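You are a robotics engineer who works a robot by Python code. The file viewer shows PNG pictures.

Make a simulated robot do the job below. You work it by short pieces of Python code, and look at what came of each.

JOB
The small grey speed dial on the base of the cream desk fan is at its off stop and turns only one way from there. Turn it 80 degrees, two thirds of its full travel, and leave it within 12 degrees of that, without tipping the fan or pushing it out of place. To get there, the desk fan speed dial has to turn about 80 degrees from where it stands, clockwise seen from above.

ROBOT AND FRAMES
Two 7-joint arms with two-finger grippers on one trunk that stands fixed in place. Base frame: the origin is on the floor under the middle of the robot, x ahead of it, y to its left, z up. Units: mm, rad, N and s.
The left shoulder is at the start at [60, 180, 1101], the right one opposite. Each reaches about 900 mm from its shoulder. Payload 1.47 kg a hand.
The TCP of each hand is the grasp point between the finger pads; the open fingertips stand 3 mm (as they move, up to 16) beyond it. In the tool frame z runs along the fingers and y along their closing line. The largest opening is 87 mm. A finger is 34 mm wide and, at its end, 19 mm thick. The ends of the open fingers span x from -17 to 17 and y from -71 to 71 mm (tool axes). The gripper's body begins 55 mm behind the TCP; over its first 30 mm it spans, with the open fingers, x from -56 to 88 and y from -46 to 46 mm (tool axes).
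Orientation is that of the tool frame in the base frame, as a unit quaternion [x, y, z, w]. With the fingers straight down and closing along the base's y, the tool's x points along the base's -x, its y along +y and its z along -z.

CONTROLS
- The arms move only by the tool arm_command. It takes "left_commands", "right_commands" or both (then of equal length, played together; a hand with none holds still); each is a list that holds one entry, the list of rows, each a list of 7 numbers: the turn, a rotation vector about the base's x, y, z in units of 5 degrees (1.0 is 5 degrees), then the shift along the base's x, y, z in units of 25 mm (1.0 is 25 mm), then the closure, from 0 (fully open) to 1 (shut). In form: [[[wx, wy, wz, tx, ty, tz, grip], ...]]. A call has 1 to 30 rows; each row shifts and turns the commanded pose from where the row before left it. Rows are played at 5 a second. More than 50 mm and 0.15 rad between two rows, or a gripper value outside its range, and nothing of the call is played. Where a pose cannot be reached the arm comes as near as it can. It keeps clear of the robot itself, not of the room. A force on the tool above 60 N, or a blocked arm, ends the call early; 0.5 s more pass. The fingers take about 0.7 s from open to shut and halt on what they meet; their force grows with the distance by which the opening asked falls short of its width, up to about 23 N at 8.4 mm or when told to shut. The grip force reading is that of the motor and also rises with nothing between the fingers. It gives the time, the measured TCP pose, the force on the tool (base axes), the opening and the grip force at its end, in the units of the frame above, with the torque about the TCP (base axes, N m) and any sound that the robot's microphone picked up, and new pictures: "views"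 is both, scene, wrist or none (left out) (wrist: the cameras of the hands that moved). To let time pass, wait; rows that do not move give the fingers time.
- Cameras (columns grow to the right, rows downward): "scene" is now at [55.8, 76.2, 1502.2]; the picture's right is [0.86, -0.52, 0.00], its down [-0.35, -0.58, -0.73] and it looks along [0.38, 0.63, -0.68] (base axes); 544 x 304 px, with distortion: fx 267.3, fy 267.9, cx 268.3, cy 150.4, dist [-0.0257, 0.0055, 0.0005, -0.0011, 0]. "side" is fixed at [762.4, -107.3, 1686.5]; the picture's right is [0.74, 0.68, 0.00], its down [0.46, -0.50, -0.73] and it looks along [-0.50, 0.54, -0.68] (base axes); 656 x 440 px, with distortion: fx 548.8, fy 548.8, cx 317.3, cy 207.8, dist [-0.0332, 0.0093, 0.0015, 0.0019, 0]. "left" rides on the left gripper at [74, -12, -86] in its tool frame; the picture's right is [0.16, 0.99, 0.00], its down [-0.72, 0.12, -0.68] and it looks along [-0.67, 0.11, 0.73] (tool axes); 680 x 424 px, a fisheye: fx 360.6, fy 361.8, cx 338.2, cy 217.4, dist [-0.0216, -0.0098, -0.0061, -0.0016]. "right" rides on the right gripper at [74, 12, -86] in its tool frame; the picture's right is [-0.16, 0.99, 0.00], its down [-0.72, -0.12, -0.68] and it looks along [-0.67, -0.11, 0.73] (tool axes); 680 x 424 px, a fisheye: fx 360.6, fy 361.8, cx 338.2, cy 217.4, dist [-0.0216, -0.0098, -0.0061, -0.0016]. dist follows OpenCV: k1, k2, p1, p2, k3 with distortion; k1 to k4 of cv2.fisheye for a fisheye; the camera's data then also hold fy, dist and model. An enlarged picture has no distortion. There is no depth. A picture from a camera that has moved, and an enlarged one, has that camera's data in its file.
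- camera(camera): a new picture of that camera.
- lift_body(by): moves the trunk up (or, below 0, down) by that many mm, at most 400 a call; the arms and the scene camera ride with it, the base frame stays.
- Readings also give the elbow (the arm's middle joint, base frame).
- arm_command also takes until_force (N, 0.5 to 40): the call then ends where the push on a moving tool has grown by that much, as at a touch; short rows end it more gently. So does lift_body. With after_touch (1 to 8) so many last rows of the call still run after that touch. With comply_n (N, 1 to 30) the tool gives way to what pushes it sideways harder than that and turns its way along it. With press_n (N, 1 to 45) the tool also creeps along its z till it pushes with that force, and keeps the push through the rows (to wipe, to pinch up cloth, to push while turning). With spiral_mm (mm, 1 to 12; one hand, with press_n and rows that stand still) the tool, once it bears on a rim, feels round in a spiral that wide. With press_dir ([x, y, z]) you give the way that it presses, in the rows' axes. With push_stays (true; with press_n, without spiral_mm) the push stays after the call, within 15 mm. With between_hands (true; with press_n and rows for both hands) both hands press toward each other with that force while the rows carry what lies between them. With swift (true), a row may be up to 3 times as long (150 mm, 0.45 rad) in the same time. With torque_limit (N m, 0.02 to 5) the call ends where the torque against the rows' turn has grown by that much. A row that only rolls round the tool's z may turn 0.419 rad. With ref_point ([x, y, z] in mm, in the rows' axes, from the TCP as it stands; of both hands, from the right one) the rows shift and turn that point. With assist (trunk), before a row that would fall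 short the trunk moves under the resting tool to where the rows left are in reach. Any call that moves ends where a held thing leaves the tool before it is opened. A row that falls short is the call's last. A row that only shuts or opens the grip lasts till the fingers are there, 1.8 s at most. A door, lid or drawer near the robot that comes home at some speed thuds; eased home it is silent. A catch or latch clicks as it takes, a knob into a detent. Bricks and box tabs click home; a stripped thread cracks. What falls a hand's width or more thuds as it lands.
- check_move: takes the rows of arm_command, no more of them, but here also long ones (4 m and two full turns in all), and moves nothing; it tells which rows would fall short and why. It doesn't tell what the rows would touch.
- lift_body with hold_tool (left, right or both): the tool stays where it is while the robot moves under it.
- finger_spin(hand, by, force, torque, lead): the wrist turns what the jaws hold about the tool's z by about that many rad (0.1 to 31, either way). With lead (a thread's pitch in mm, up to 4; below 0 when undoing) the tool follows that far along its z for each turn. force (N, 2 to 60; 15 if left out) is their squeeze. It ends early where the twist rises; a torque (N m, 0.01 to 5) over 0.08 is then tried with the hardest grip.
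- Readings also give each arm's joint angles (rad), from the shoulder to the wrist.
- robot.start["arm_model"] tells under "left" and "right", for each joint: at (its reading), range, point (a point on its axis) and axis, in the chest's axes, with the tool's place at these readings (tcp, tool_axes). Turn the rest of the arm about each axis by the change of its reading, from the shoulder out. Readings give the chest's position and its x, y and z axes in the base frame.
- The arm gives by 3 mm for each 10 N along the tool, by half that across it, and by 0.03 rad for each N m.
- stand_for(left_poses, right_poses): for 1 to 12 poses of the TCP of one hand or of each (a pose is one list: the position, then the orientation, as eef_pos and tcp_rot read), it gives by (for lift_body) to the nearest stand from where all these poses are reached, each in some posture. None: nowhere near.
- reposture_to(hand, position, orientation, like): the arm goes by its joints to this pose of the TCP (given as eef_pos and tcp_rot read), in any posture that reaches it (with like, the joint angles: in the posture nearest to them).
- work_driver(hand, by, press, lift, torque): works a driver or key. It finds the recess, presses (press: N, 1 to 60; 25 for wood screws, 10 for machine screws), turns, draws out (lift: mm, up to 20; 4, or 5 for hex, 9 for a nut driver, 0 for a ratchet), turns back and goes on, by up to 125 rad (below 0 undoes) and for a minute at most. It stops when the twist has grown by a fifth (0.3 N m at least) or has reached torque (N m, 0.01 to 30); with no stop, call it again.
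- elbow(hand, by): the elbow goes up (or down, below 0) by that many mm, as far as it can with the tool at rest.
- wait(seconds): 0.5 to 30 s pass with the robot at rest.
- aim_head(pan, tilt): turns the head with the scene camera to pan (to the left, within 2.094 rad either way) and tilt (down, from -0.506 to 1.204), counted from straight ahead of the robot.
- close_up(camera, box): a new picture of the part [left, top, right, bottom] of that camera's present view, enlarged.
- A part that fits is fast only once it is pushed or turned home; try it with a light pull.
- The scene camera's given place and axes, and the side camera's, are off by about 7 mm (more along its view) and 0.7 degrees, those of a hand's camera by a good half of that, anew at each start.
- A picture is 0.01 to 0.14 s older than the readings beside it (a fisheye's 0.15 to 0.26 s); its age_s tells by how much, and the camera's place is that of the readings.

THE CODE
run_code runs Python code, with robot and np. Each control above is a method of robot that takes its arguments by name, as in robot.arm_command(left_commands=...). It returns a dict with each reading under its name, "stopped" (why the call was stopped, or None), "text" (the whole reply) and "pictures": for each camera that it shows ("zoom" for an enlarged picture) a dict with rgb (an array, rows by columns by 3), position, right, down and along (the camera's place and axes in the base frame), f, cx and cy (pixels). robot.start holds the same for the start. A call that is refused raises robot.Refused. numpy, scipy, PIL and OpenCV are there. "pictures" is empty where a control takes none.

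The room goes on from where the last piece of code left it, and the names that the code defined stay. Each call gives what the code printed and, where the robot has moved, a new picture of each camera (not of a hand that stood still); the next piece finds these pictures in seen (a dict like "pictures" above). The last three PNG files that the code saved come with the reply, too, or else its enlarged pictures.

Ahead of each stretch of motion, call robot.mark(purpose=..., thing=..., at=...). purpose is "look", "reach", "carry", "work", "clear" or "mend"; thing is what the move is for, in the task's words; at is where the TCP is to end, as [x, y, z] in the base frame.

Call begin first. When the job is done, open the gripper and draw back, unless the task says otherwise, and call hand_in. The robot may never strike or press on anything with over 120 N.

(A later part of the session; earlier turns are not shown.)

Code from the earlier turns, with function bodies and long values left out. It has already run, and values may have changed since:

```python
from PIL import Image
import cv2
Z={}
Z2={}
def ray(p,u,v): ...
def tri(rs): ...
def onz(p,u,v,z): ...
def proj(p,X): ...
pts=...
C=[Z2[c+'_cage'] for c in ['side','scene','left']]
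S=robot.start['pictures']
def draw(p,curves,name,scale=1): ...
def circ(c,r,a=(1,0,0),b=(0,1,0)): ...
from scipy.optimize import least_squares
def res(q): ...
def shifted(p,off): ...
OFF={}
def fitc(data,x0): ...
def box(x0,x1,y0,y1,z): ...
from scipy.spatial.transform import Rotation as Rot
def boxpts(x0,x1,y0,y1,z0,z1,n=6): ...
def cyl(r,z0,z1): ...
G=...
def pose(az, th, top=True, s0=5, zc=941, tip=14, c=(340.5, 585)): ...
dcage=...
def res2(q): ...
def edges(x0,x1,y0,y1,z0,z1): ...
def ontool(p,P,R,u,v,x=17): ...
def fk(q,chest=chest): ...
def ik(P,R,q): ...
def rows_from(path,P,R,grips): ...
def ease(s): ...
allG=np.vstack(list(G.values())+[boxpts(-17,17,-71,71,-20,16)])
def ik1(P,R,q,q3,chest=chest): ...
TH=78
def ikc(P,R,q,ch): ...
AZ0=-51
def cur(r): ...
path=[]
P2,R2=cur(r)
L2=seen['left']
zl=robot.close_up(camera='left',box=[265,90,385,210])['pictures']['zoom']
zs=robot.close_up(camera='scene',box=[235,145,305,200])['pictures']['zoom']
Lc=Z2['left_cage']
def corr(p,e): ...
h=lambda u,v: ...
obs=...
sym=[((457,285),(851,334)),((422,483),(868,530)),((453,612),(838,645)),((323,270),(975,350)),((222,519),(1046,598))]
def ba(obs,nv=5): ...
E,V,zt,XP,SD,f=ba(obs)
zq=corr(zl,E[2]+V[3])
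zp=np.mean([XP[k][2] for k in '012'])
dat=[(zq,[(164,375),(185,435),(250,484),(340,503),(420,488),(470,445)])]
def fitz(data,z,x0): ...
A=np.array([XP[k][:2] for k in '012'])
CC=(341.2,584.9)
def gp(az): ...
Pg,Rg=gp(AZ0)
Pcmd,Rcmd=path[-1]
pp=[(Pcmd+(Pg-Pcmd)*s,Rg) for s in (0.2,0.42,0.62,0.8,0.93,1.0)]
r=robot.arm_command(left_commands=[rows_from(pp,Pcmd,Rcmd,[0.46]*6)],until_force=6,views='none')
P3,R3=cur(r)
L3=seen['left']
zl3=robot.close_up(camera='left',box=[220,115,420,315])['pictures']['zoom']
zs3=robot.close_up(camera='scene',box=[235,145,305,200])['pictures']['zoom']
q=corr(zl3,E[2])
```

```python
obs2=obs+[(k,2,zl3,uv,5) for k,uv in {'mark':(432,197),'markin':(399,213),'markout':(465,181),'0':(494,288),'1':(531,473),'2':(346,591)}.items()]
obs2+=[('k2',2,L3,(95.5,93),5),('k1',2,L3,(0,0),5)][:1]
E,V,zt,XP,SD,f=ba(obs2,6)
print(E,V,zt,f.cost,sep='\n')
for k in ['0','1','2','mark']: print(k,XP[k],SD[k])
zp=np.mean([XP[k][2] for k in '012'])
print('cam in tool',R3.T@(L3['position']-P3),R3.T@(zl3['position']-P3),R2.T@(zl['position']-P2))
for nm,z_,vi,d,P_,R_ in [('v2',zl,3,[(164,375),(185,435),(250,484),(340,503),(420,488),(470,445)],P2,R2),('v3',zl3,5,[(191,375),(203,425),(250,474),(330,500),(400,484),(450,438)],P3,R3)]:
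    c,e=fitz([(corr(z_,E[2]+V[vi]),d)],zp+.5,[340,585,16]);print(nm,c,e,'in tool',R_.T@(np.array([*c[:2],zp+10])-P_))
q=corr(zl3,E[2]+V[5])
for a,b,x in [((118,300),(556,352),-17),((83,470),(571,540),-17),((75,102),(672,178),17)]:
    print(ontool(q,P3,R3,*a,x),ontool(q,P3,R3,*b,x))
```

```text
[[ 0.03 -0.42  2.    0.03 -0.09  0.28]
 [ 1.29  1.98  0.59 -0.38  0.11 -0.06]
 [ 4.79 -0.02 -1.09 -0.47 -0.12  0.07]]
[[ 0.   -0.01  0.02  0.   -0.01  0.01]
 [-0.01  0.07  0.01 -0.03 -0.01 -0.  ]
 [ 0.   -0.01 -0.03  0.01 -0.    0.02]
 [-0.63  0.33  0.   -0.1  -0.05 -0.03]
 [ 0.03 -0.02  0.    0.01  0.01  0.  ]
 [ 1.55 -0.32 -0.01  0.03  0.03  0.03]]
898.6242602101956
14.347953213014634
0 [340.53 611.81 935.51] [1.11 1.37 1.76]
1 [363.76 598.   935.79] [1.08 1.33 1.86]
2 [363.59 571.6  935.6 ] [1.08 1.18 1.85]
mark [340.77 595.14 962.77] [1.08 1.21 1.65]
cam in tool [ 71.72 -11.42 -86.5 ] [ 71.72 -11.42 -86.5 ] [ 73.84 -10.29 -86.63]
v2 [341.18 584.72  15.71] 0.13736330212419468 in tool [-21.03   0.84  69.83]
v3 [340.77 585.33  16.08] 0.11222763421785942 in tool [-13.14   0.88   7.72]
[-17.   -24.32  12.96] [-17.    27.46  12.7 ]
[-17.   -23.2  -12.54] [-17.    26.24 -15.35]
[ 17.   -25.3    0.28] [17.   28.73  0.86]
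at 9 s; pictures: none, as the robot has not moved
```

```python
Pcmd,Rcmd=Pg,Rg
hh=np.array([np.sin(np.radians(AZ0)),np.cos(np.radians(AZ0)),0])
Pg2=Pg+4*hh+np.array([0,0,-1.0])-0.4*Rg[:,1]
robot.mark(purpose="reach",thing="desk fan speed dial",at=[float(v) for v in Pg2])
r=robot.arm_command(left_commands=[rows_from([(Pg2,Rg)]*5,Pcmd,Rcmd,[0.52,0.56,0.68,0.8,0.8])],views='none');print(r['text'])
Pcmd=Pg2
```

```text
t: 11.0
left_eef_pos: [342.5, 582.1, 958.3]
left_tcp_rot: [0.259, 0.734, 0.212, -0.591]
left_force: [1.7, -1.7, 0.4]
left_mean force: [0.94, -1.07, 0.23]
left_torque: [-0.01, 0.01, 0.02]
left_width: 25.7
left_grasp_force: 23.8
left_joint angles: [0.403, 1.058, -0.398, 1.545, -1.176, 1.442, -0.372]
left_elbow: [364.4, 364.5, 1298.3]
right_eef_pos: [531.4, 12.4, 1361.0]
right_tcp_rot: [0.001, 1.0, 0.001, 0.0]
right_force: [0.0, -0.3, -0.2]
right_mean force: [0.05, -0.09, 0.03]
right_torque: [-0.04, -0.03, -0.03]
right_width: 86.8
right_grasp_force: 0.1
right_joint angles: [-0.553, 0.546, 0.019, 1.236, -0.302, 1.555, 0.604]
right_elbow: [248.1, -166.4, 1523.6]
left joints allow a turn about the tool's z of: [2.618, -4.538]
trunk travel left (down, up): [-210.0, 20.0]
chest position: [30.3, 1.0, 1208.8]
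chest axes: [[1.0, 0.0, -0.0002], [0.0, 1.0, 0.0001], [0.0002, -0.0001, 1.0]]
head pan, tilt: [1.03, 0.749]
at 11 s; pictures: scene, left, side
```

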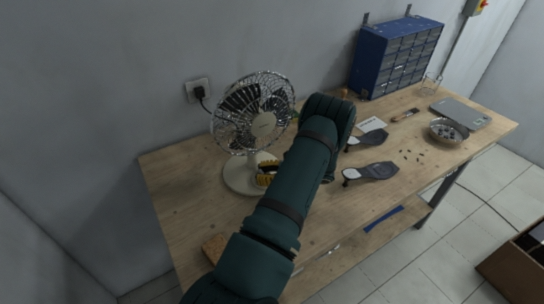

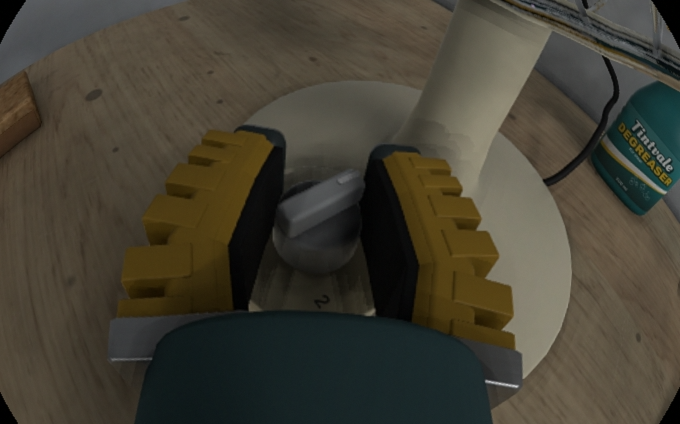

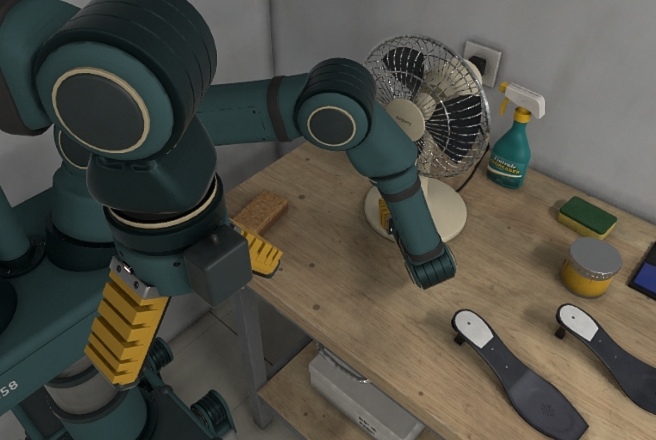

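```python
P4,R4=cur(r);L4=seen['left']
zl4=robot.close_up(camera='left',box=[220,115,420,315])['pictures']['zoom']
zs4=robot.close_up(camera='scene',box=[235,145,305,200])['pictures']['zoom']
Image.fromarray(zl4['rgb']).point(lambda v:min(255,v*1.8)).save('a1.png')
Image.fromarray(zs4['rgb']).point(lambda v:min(255,v*1.6)).resize((1088,614),Image.BICUBIC).save('a2.png')
print(Pcmd,P4,'cam in tool',R4.T@(L4['position']-P4))
def swing(P,R,c,angs):
    c=np.array([c[0],c[1],P[2]]);out=[]
    for a in angs:
        Q=Rot.from_euler('z',-a,degrees=True).as_matrix();out.append((c+Q@(P-c),Q@R))
    return out
sw=swing(Pcmd,Rg,CC,np.arange(4,89,4))
print(robot.check_move(left_commands=[rows_from(sw,Pcmd,Rg,[0.8]*30)])['text'])
print([round(dcage(np.vstack(list(G.values()))@b.T+a).min()) for a,b in sw])
```

```text
[340.7  584.79 957.83] [342.5 582.1 958.3] cam in tool [ 74.58  -9.62 -84.4 ]
every row is in reach
[19, 21, 23, 25, 27, 29, 31, 32, 33, 34, 35, 35, 36, 34, 32, 30, 27, 24, 22, 19, 16, 13]
at 11 s; pictures: scene, side, a1.png, a2.png
```

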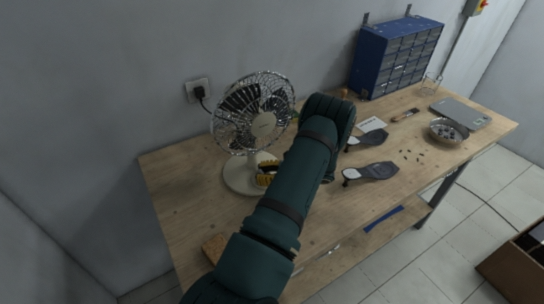

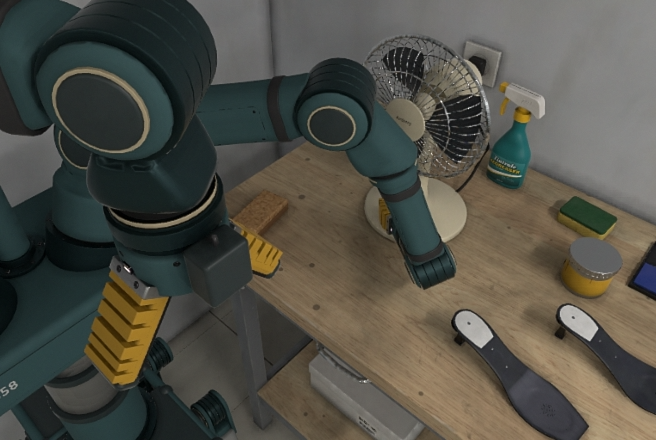

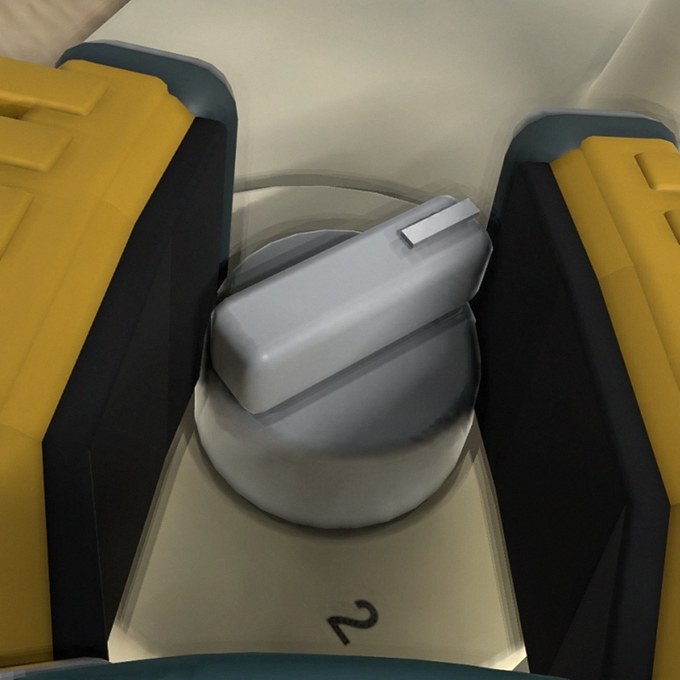

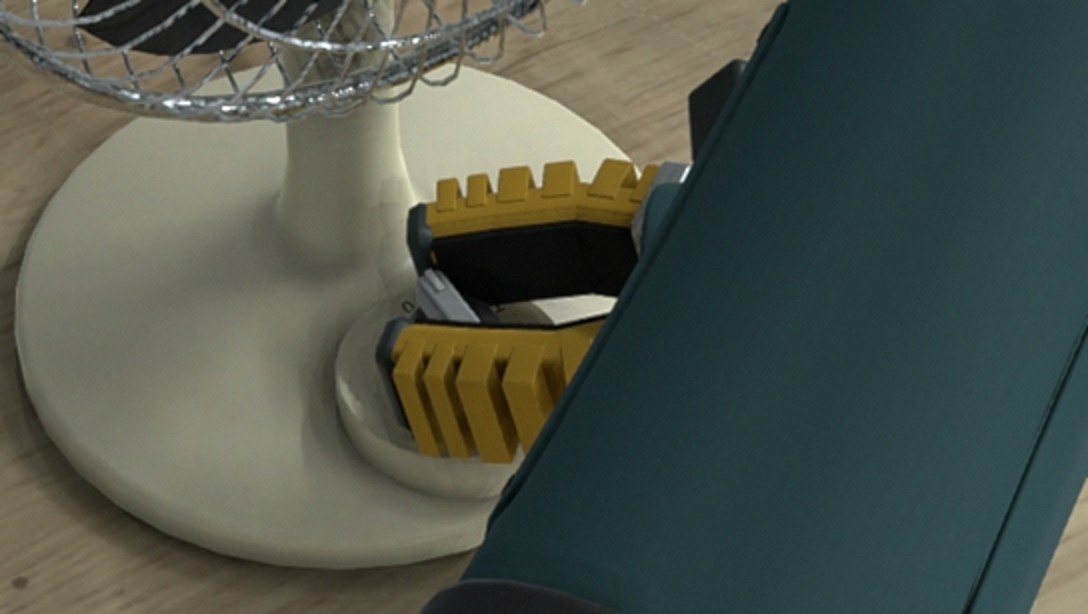

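```python
def rigid(p,P,R):
    q=dict(p);q['position']=P+R@np.array([73.4,-10.6,-85.7]);return corr(q,E[2])
q4=rigid(zl4,P4,R4)
us=[(196,400),(208,450),(255,502),(340,529),(410,511),(458,462)]
f=least_squares(lambda x:[np.linalg.norm(onz(q4,*uv,x[2])[:2]-x[:2])-15.85 for uv in us]+[np.linalg.norm(onz(q4,353,622,x[2]-.5)[:2]-x[:2])-26.3],[341,585,936])
kt=R4.T@(f.x-P4);print('knob foot',f.x,'in tool',kt,'ahead',(f.x-P4)@hh)
ahead=0.5*((f.x-P4)@hh)+0.25*((np.array([*CC,0])-P4)@hh+(np.array([*CC,0])-Pcmd)@hh)
Cc=Pcmd+hh*ahead;print('centre',Cc,ahead)
sw=swing(Pcmd,Rg,Cc,[2,5.5,9.5,13.5,17.5,21.5,25.5,29.5,33.5,37.5,40])
robot.mark(purpose="work",thing="desk fan speed dial",at=[float(v) for v in sw[-1][0]])
r=robot.arm_command(left_commands=[rows_from(sw,Pcmd,Rg,[0.8]*30)],until_force=12,torque_limit=0.6,views='none');print(r['text'])
```

```text
knob foot [341.92 583.73 935.95] in tool [-21.54   0.79   6.17] ahead 1.4728038535402606
centre [339.65 585.64 957.83] 1.3498536543879163
t: 13.6
left_eef_pos: [339.7, 582.2, 960.1]
left_tcp_rot: [0.493, 0.602, 0.4, -0.484]
left_force: [1.2, 0.2, 3.4]
left_torque: [0.01, -0.11, -0.01]
left_width: 24.9
left_grasp_force: 23.0
left_joint angles: [0.267, 1.005, -0.539, 2.012, -1.909, 1.215, 0.051]
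left_elbow: [367.2, 337.1, 1332.6]
right_eef_pos: [530.8, 12.3, 1361.2]
right_tcp_rot: [0.001, 1.0, 0.001, 0.0]
right_force: [0.3, -0.2, 0.7]
right_torque: [-0.01, 0.02, 0.0]
right_width: 86.8
right_grasp_force: 0.1
right_joint angles: [-0.552, 0.546, 0.019, 1.241, -0.302, 1.55, 0.606]
right_elbow: [248.5, -172.7, 1522.0]
left joints allow a turn about the tool's z of: [3.142, -3.142]
trunk travel left (down, up): [-210.0, 20.0]
chest position: [29.3, 0.4, 1209.9]
chest axes: [[1.0, 0.0, 0.0002], [0.0, 1.0, 0.0002], [-0.0002, -0.0002, 1.0]]
head pan, tilt: [1.03, 0.749]
at 14 s; pictures: scene, left, side
```

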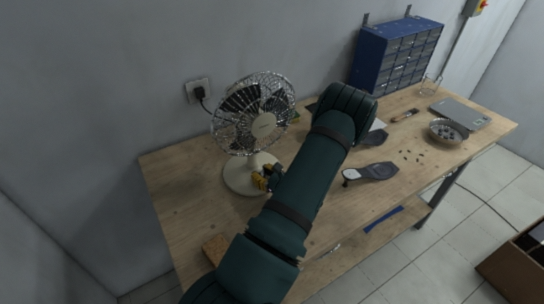

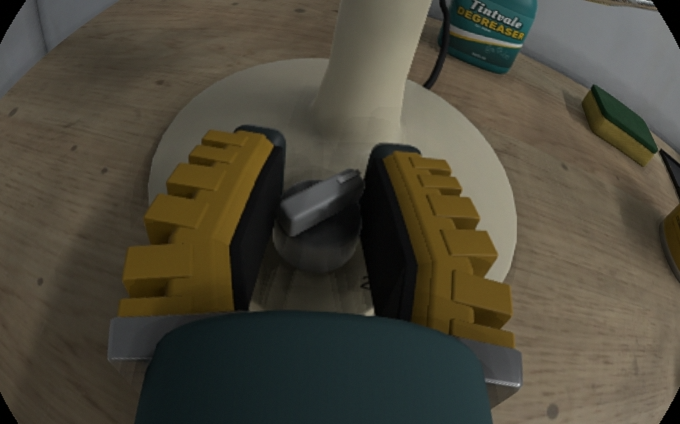

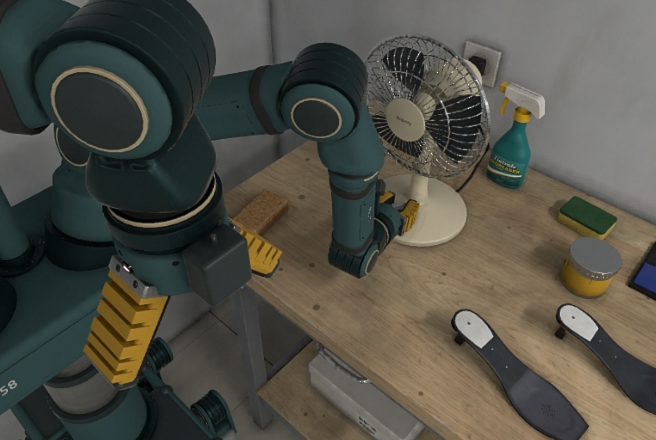

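```python
P5,R5=cur(r);Pcmd,Rcmd=sw[-1]
print(Pcmd,P5,np.degrees(Rot.from_matrix(R5@R4.T).as_rotvec()))
zl5=robot.close_up(camera='left',box=[220,115,420,315])['pictures']['zoom']
Image.fromarray(zl5['rgb']).point(lambda v:min(255,v*1.8)).save('a1.png')
zd=robot.close_up(camera='side',box=[360,170,470,250])['pictures']['zoom']
Image.fromarray(np.hstack([zd['rgb'],Z['side']['rgb']])).save('a2.png')
```

```text
[339.91 584.31 957.83] [339.7 582.2 960.1] [ -0.     0.05 -39.73]
at 14 s; pictures: a1.png, a2.png
```

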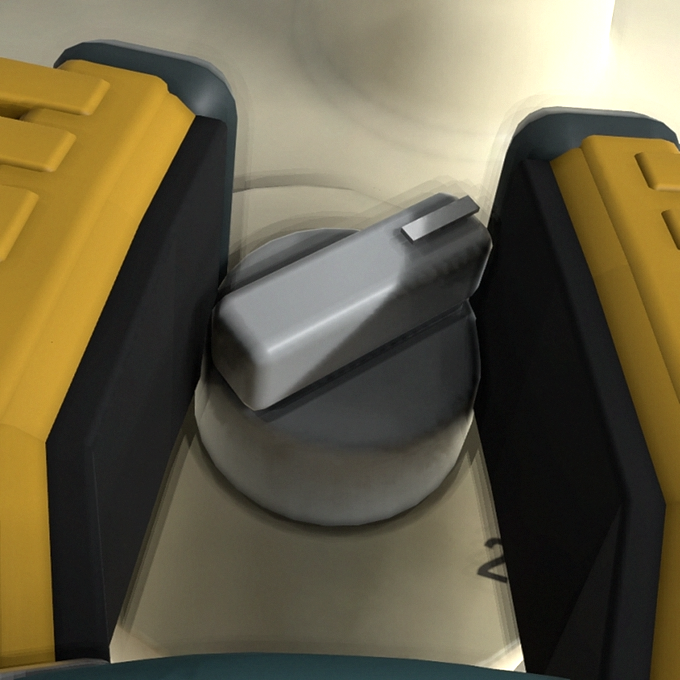

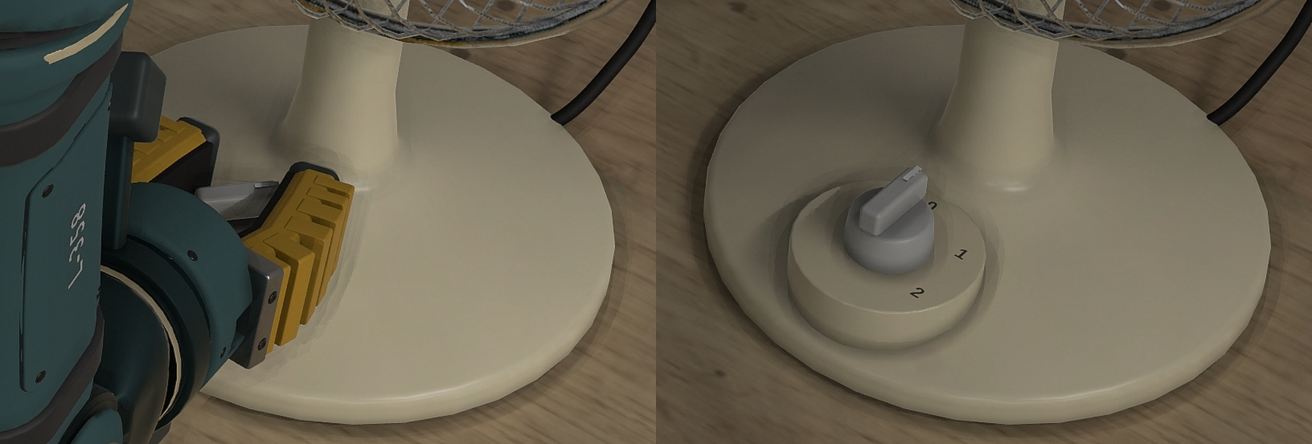

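```python
sw2=swing(Pcmd,Rcmd,Cc,[2,5.5,9.5,13.5,17.5,21.5,25.5,29.5,33,36.3,38.8,40.4])
sw2=[(p+np.array([0,0,0.5*min(1,(i+1)/4)]),q) for i,(p,q) in enumerate(sw2)]
robot.mark(purpose="work",thing="desk fan speed dial",at=[float(v) for v in sw2[-1][0]])
r=robot.arm_command(left_commands=[rows_from(sw2,Pcmd,Rcmd,[0.8]*30)],until_force=12,torque_limit=0.6,views='none');print(r['text'])
P6,R6=cur(r);print('hand turned',np.degrees(Rot.from_matrix(R6@R4.T).as_rotvec()))
```

```text
t: 16.5
left_eef_pos: [339.5, 582.4, 959.1]
left_tcp_rot: [0.672, 0.394, 0.542, -0.315]
left_force: [-0.8, 0.2, -0.4]
left_torque: [0.0, 0.04, 0.01]
left_width: 24.8
left_grasp_force: 22.0
left_joint angles: [0.333, 1.052, -0.75, 2.255, -2.843, 1.489, 0.445]
left_elbow: [361.0, 357.5, 1312.7]
right_eef_pos: [531.1, 12.5, 1361.1]
right_tcp_rot: [0.001, 1.0, 0.001, 0.0]
right_force: [-0.5, -1.0, 0.0]
right_torque: [0.0, 0.03, 0.03]
right_width: 86.8
right_grasp_force: 0.0
right_joint angles: [-0.553, 0.546, 0.019, 1.241, -0.302, 1.55, 0.606]
right_elbow: [248.5, -172.7, 1522.0]
left joints allow a turn about the tool's z of: [4.538, -2.618]
trunk travel left (down, up): [-210.0, 20.0]
chest position: [29.5, 0.6, 1209.9]
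chest axes: [[1.0, 0.0, 0.0], [0.0, 1.0, 0.0], [0.0, 0.0, 1.0]]
head pan, tilt: [1.03, 0.749]
heard: click
hand turned [ -0.16   0.06 -80.3 ]
at 17 s; pictures: scene, left, side
```

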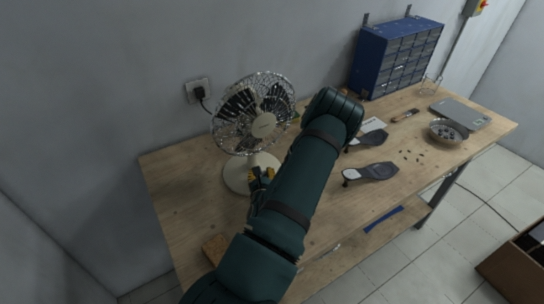

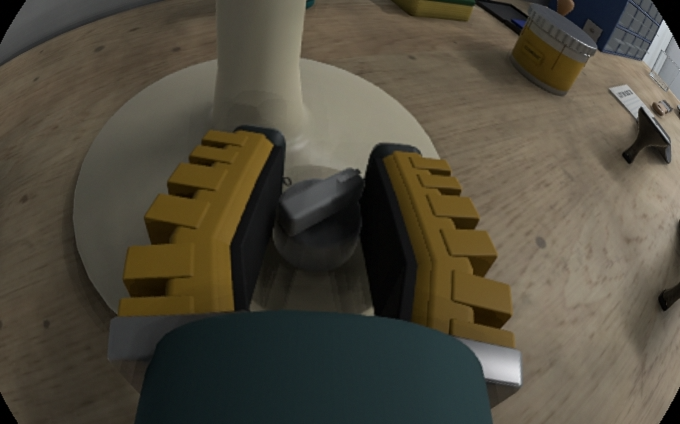

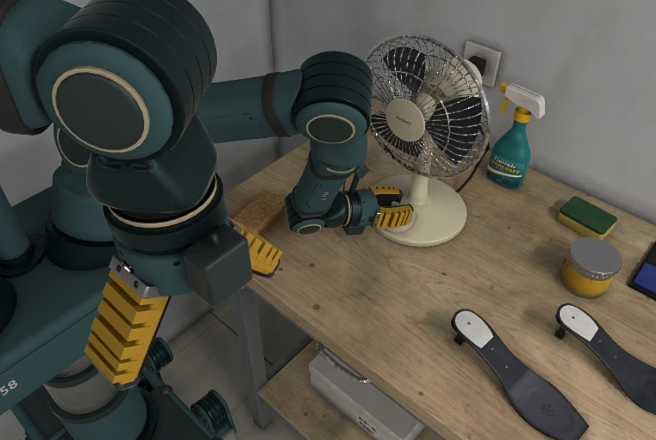

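```python
Pcmd,Rcmd=sw2[-1]
zl6=robot.close_up(camera='left',box=[220,115,420,315])['pictures']['zoom']
robot.mark(purpose="clear",thing="desk fan speed dial",at=[float(v) for v in Pcmd])
r=robot.arm_command(left_commands=[[[0,0,0,0,0,0,0.45]]],views='none');print(r['text'])
P7,R7=cur(r)
zl7=robot.close_up(camera='left',box=[220,115,420,315])['pictures']['zoom']
Image.fromarray(np.hstack([zl6['rgb'],zl7['rgb']])).point(lambda v:min(255,v*1.8)).save('a1.png')
```

```text
t: 19.4
left_eef_pos: [339.5, 582.4, 959.2]
left_tcp_rot: [0.672, 0.394, 0.542, -0.315]
left_force: [-0.2, 0.1, 0.2]
left_mean force: [-0.25, -0.02, 0.04]
left_torque: [0.0, 0.02, -0.01]
left_width: 49.9
left_grasp_force: 4.1
left_joint angles: [0.333, 1.052, -0.75, 2.255, -2.843, 1.489, 0.445]
left_elbow: [361.0, 357.5, 1312.7]
right_eef_pos: [531.1, 12.5, 1361.1]
right_tcp_rot: [0.001, 1.0, 0.001, 0.0]
right_force: [0.0, 0.1, 0.4]
right_mean force: [0.13, -0.17, 0.32]
right_torque: [0.02, 0.02, -0.01]
right_width: 86.8
right_grasp_force: 0.0
right_joint angles: [-0.553, 0.546, 0.019, 1.241, -0.302, 1.55, 0.606]
right_elbow: [248.5, -172.7, 1522.0]
left joints allow a turn about the tool's z of: [4.538, -2.618]
trunk travel left (down, up): [-210.0, 20.0]
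chest position: [29.5, 0.6, 1209.9]
chest axes: [[1.0, 0.0, 0.0], [0.0, 1.0, 0.0], [0.0, 0.0, 1.0]]
head pan, tilt: [1.03, 0.749]
at 19 s; pictures: scene, left, side, a1.png
```

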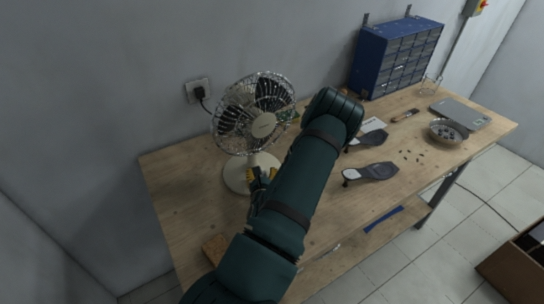

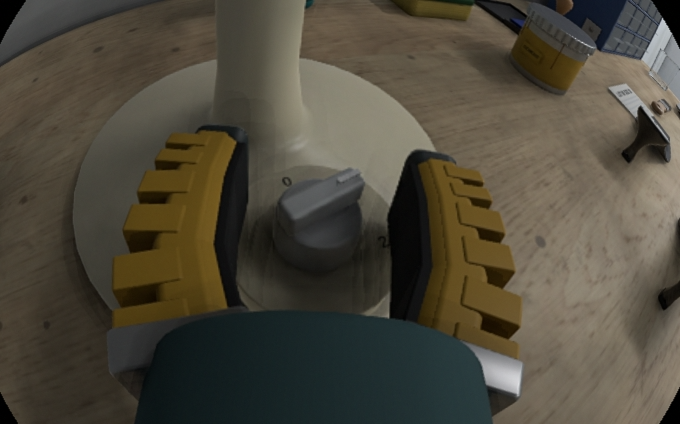

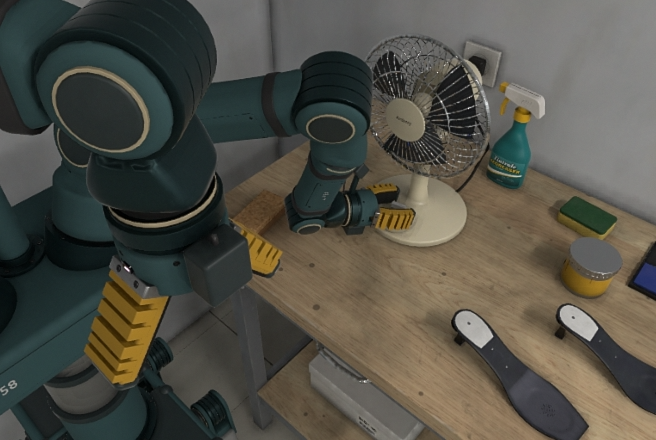

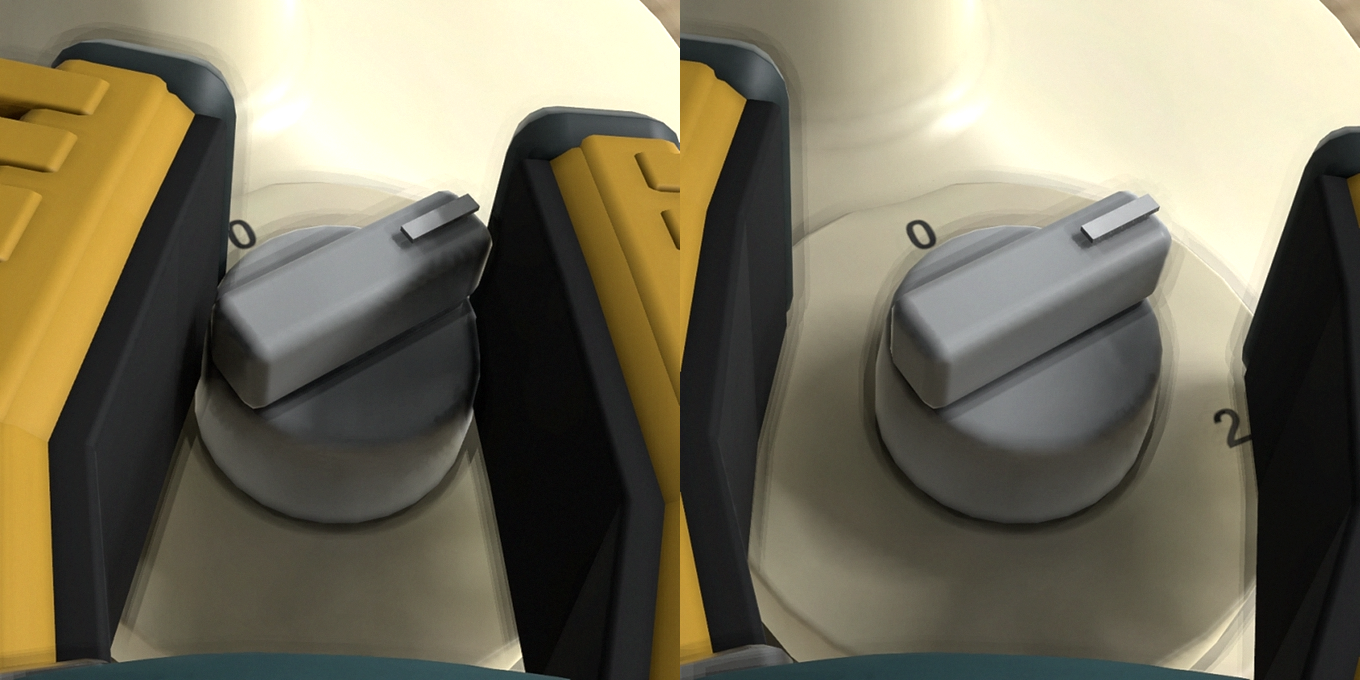

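```python
def ang(z_,P,R,a,b,zz):
    q=rigid(z_,P,R);d=onz(q,*b,zz)-onz(q,*a,zz);return np.degrees(np.arctan2(d[0],d[1]))
a0=ang(zl3,P3,R3,(399,213),(465,181),962.8);a1=ang(zl7,P7,R7,(406,235),(475,201),962.8)
e0=ang(zl3,P3,R3,(255,387),(465,281),951);e1=ang(zl7,P7,R7,(258,408),(465,295),951)
print('pointer',a0,a1,a1-a0,'ridge edge',e0,e1,e1-e0)
h2=np.array([Rcmd[0,2],Rcmd[1,2],0]);h2/=np.linalg.norm(h2)
Pend=Pcmd+np.array([-15,-125,75]);Pm=Pcmd-h2*85+np.array([0,0,12])
pp=[]
M=10
for i in range(1,M+1):
    s=ease(i/M);pp.append(((1-s)**2*Pcmd+2*s*(1-s)*Pm+s*s*Pend,Rot.from_euler('z',18*s*s,degrees=True).as_matrix()@Rcmd))
gr=[0.45,0.45,0.45,0.4,0.3,0.15,0,0,0,0]
rows=rows_from(pp,Pcmd,Rcmd,gr)
print([round(dcage(allG@b.T+a).min()) for a,b in pp],[np.round(Rcmd.T@(a-Pcmd)) for a,b in pp[:4]])
ck=robot.check_move(left_commands=[rows])['text'];print(ck)
if 'every row is in reach' in ck and abs(e1-e0-80)<5:
    robot.mark(purpose="clear",thing="desk fan speed dial",at=[float(v) for v in Pend])
    r=robot.arm_command(left_commands=[rows],views='none');print(r['text'])
```

```text
pointer -0.3896825248428984 80.07378143755874 80.46346396240163 ridge edge 0.9656365311739299 79.72422205806367 78.75858552688975
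[29, 41, 56, 62, 66, 69, 75, 82, 88, 92] [array([ -1.,   0., -11.]), array([ -0.,   1., -25.]), array([  1.,   3., -41.]), array([  4.,   7., -58.])]
every row is in reach
t: 23.9
left_eef_pos: [323.0, 457.0, 1033.7]
left_tcp_rot: [0.602, 0.493, 0.488, -0.396]
left_force: [0.0, -0.4, -0.1]
left_torque: [-0.02, -0.01, 0.0]
left_width: 86.7
left_grasp_force: 0.1
left_joint angles: [0.038, 0.838, -0.508, 2.543, -2.189, 1.492, 0.286]
left_elbow: [351.1, 284.2, 1405.8]
right_eef_pos: [530.8, 12.4, 1361.1]
right_tcp_rot: [0.001, 1.0, 0.001, 0.0]
right_force: [0.0, -0.1, -0.6]
right_torque: [-0.01, -0.03, -0.01]
right_width: 86.8
right_grasp_force: 0.0
right_joint angles: [-0.553, 0.546, 0.019, 1.241, -0.302, 1.55, 0.606]
right_elbow: [248.5, -172.7, 1522.0]
left joints allow a turn about the tool's z of: [4.712, -3.142]
trunk travel left (down, up): [-210.0, 20.0]
chest position: [29.3, 0.5, 1209.9]
chest axes: [[1.0, 0.0, 0.0002], [0.0, 1.0, 0.0001], [-0.0002, -0.0001, 1.0]]
head pan, tilt: [1.03, 0.749]
at 24 s; pictures: scene, left, side
```

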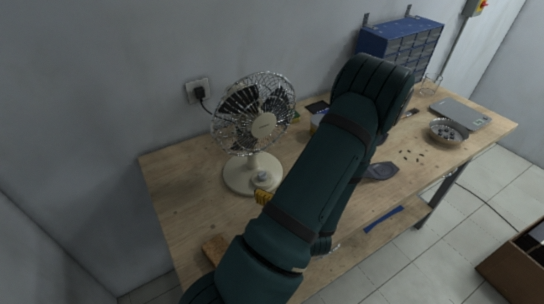

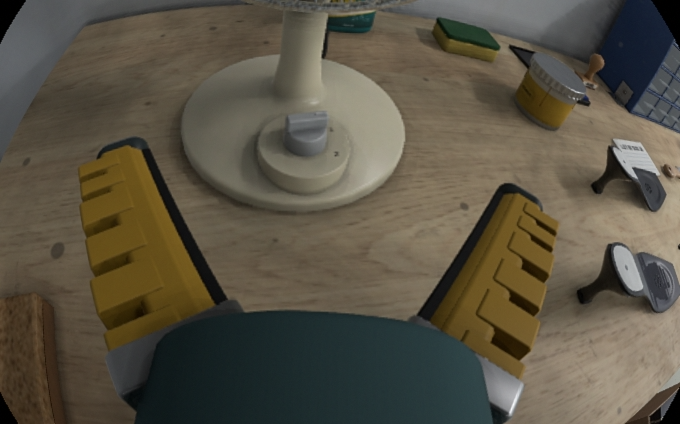

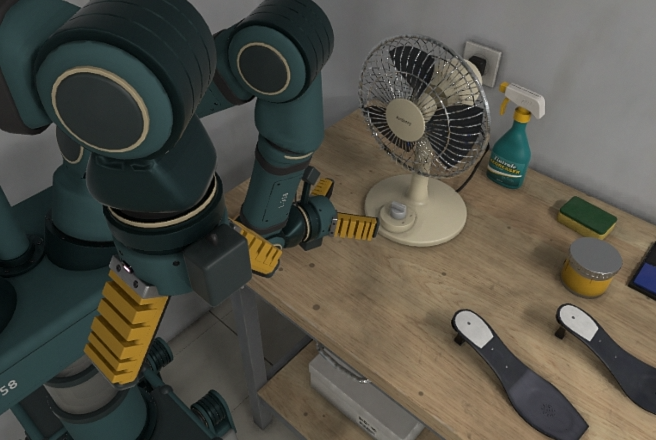

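```python
zf=robot.close_up(camera='side',box=[378,192,418,232])['pictures']['zoom']
zb=robot.close_up(camera='side',box=[360,170,470,250])['pictures']['zoom']
a=np.radians(80);d=np.array([np.sin(a),np.cos(a),0]);c=np.array([340.5,585,965.5])
draw(shifted(zf,OFF['side']),[([c-15*d,c+15*d],(255,0,0))],'a0.png')
Image.fromarray(np.vstack([np.hstack([Z2['side']['rgb'],np.array(Image.open('a0.png'))]),np.hstack([Z['side']['rgb'],zb['rgb']])])).save('a1.png')
g=lambda im:cv2.cvtColor(im,cv2.COLOR_RGB2GRAY).astype(np.float32)[60:440,360:650]
print('base shift px',cv2.phaseCorrelate(g(Z['side']['rgb']),g(zb['rgb'])))
```

```text
base shift px ((0.019770807457007322, -0.021561458781206966), 1.0098685942755805)
at 26 s; pictures: a0.png, a1.png
```

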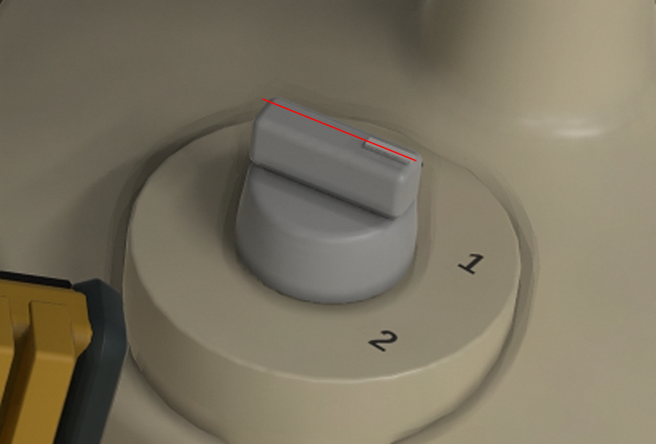

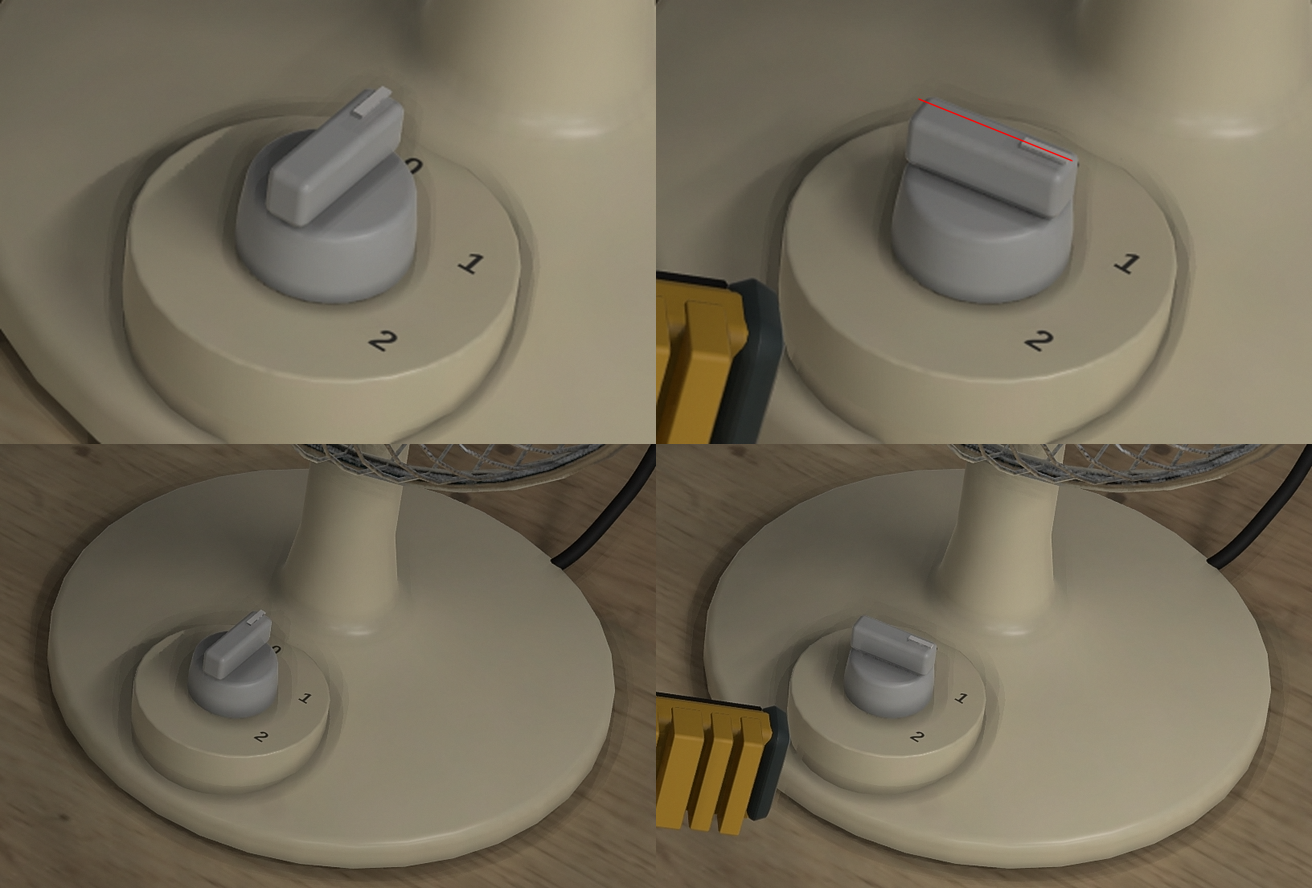

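Request:
hand_in()

```text
Handed in.
```

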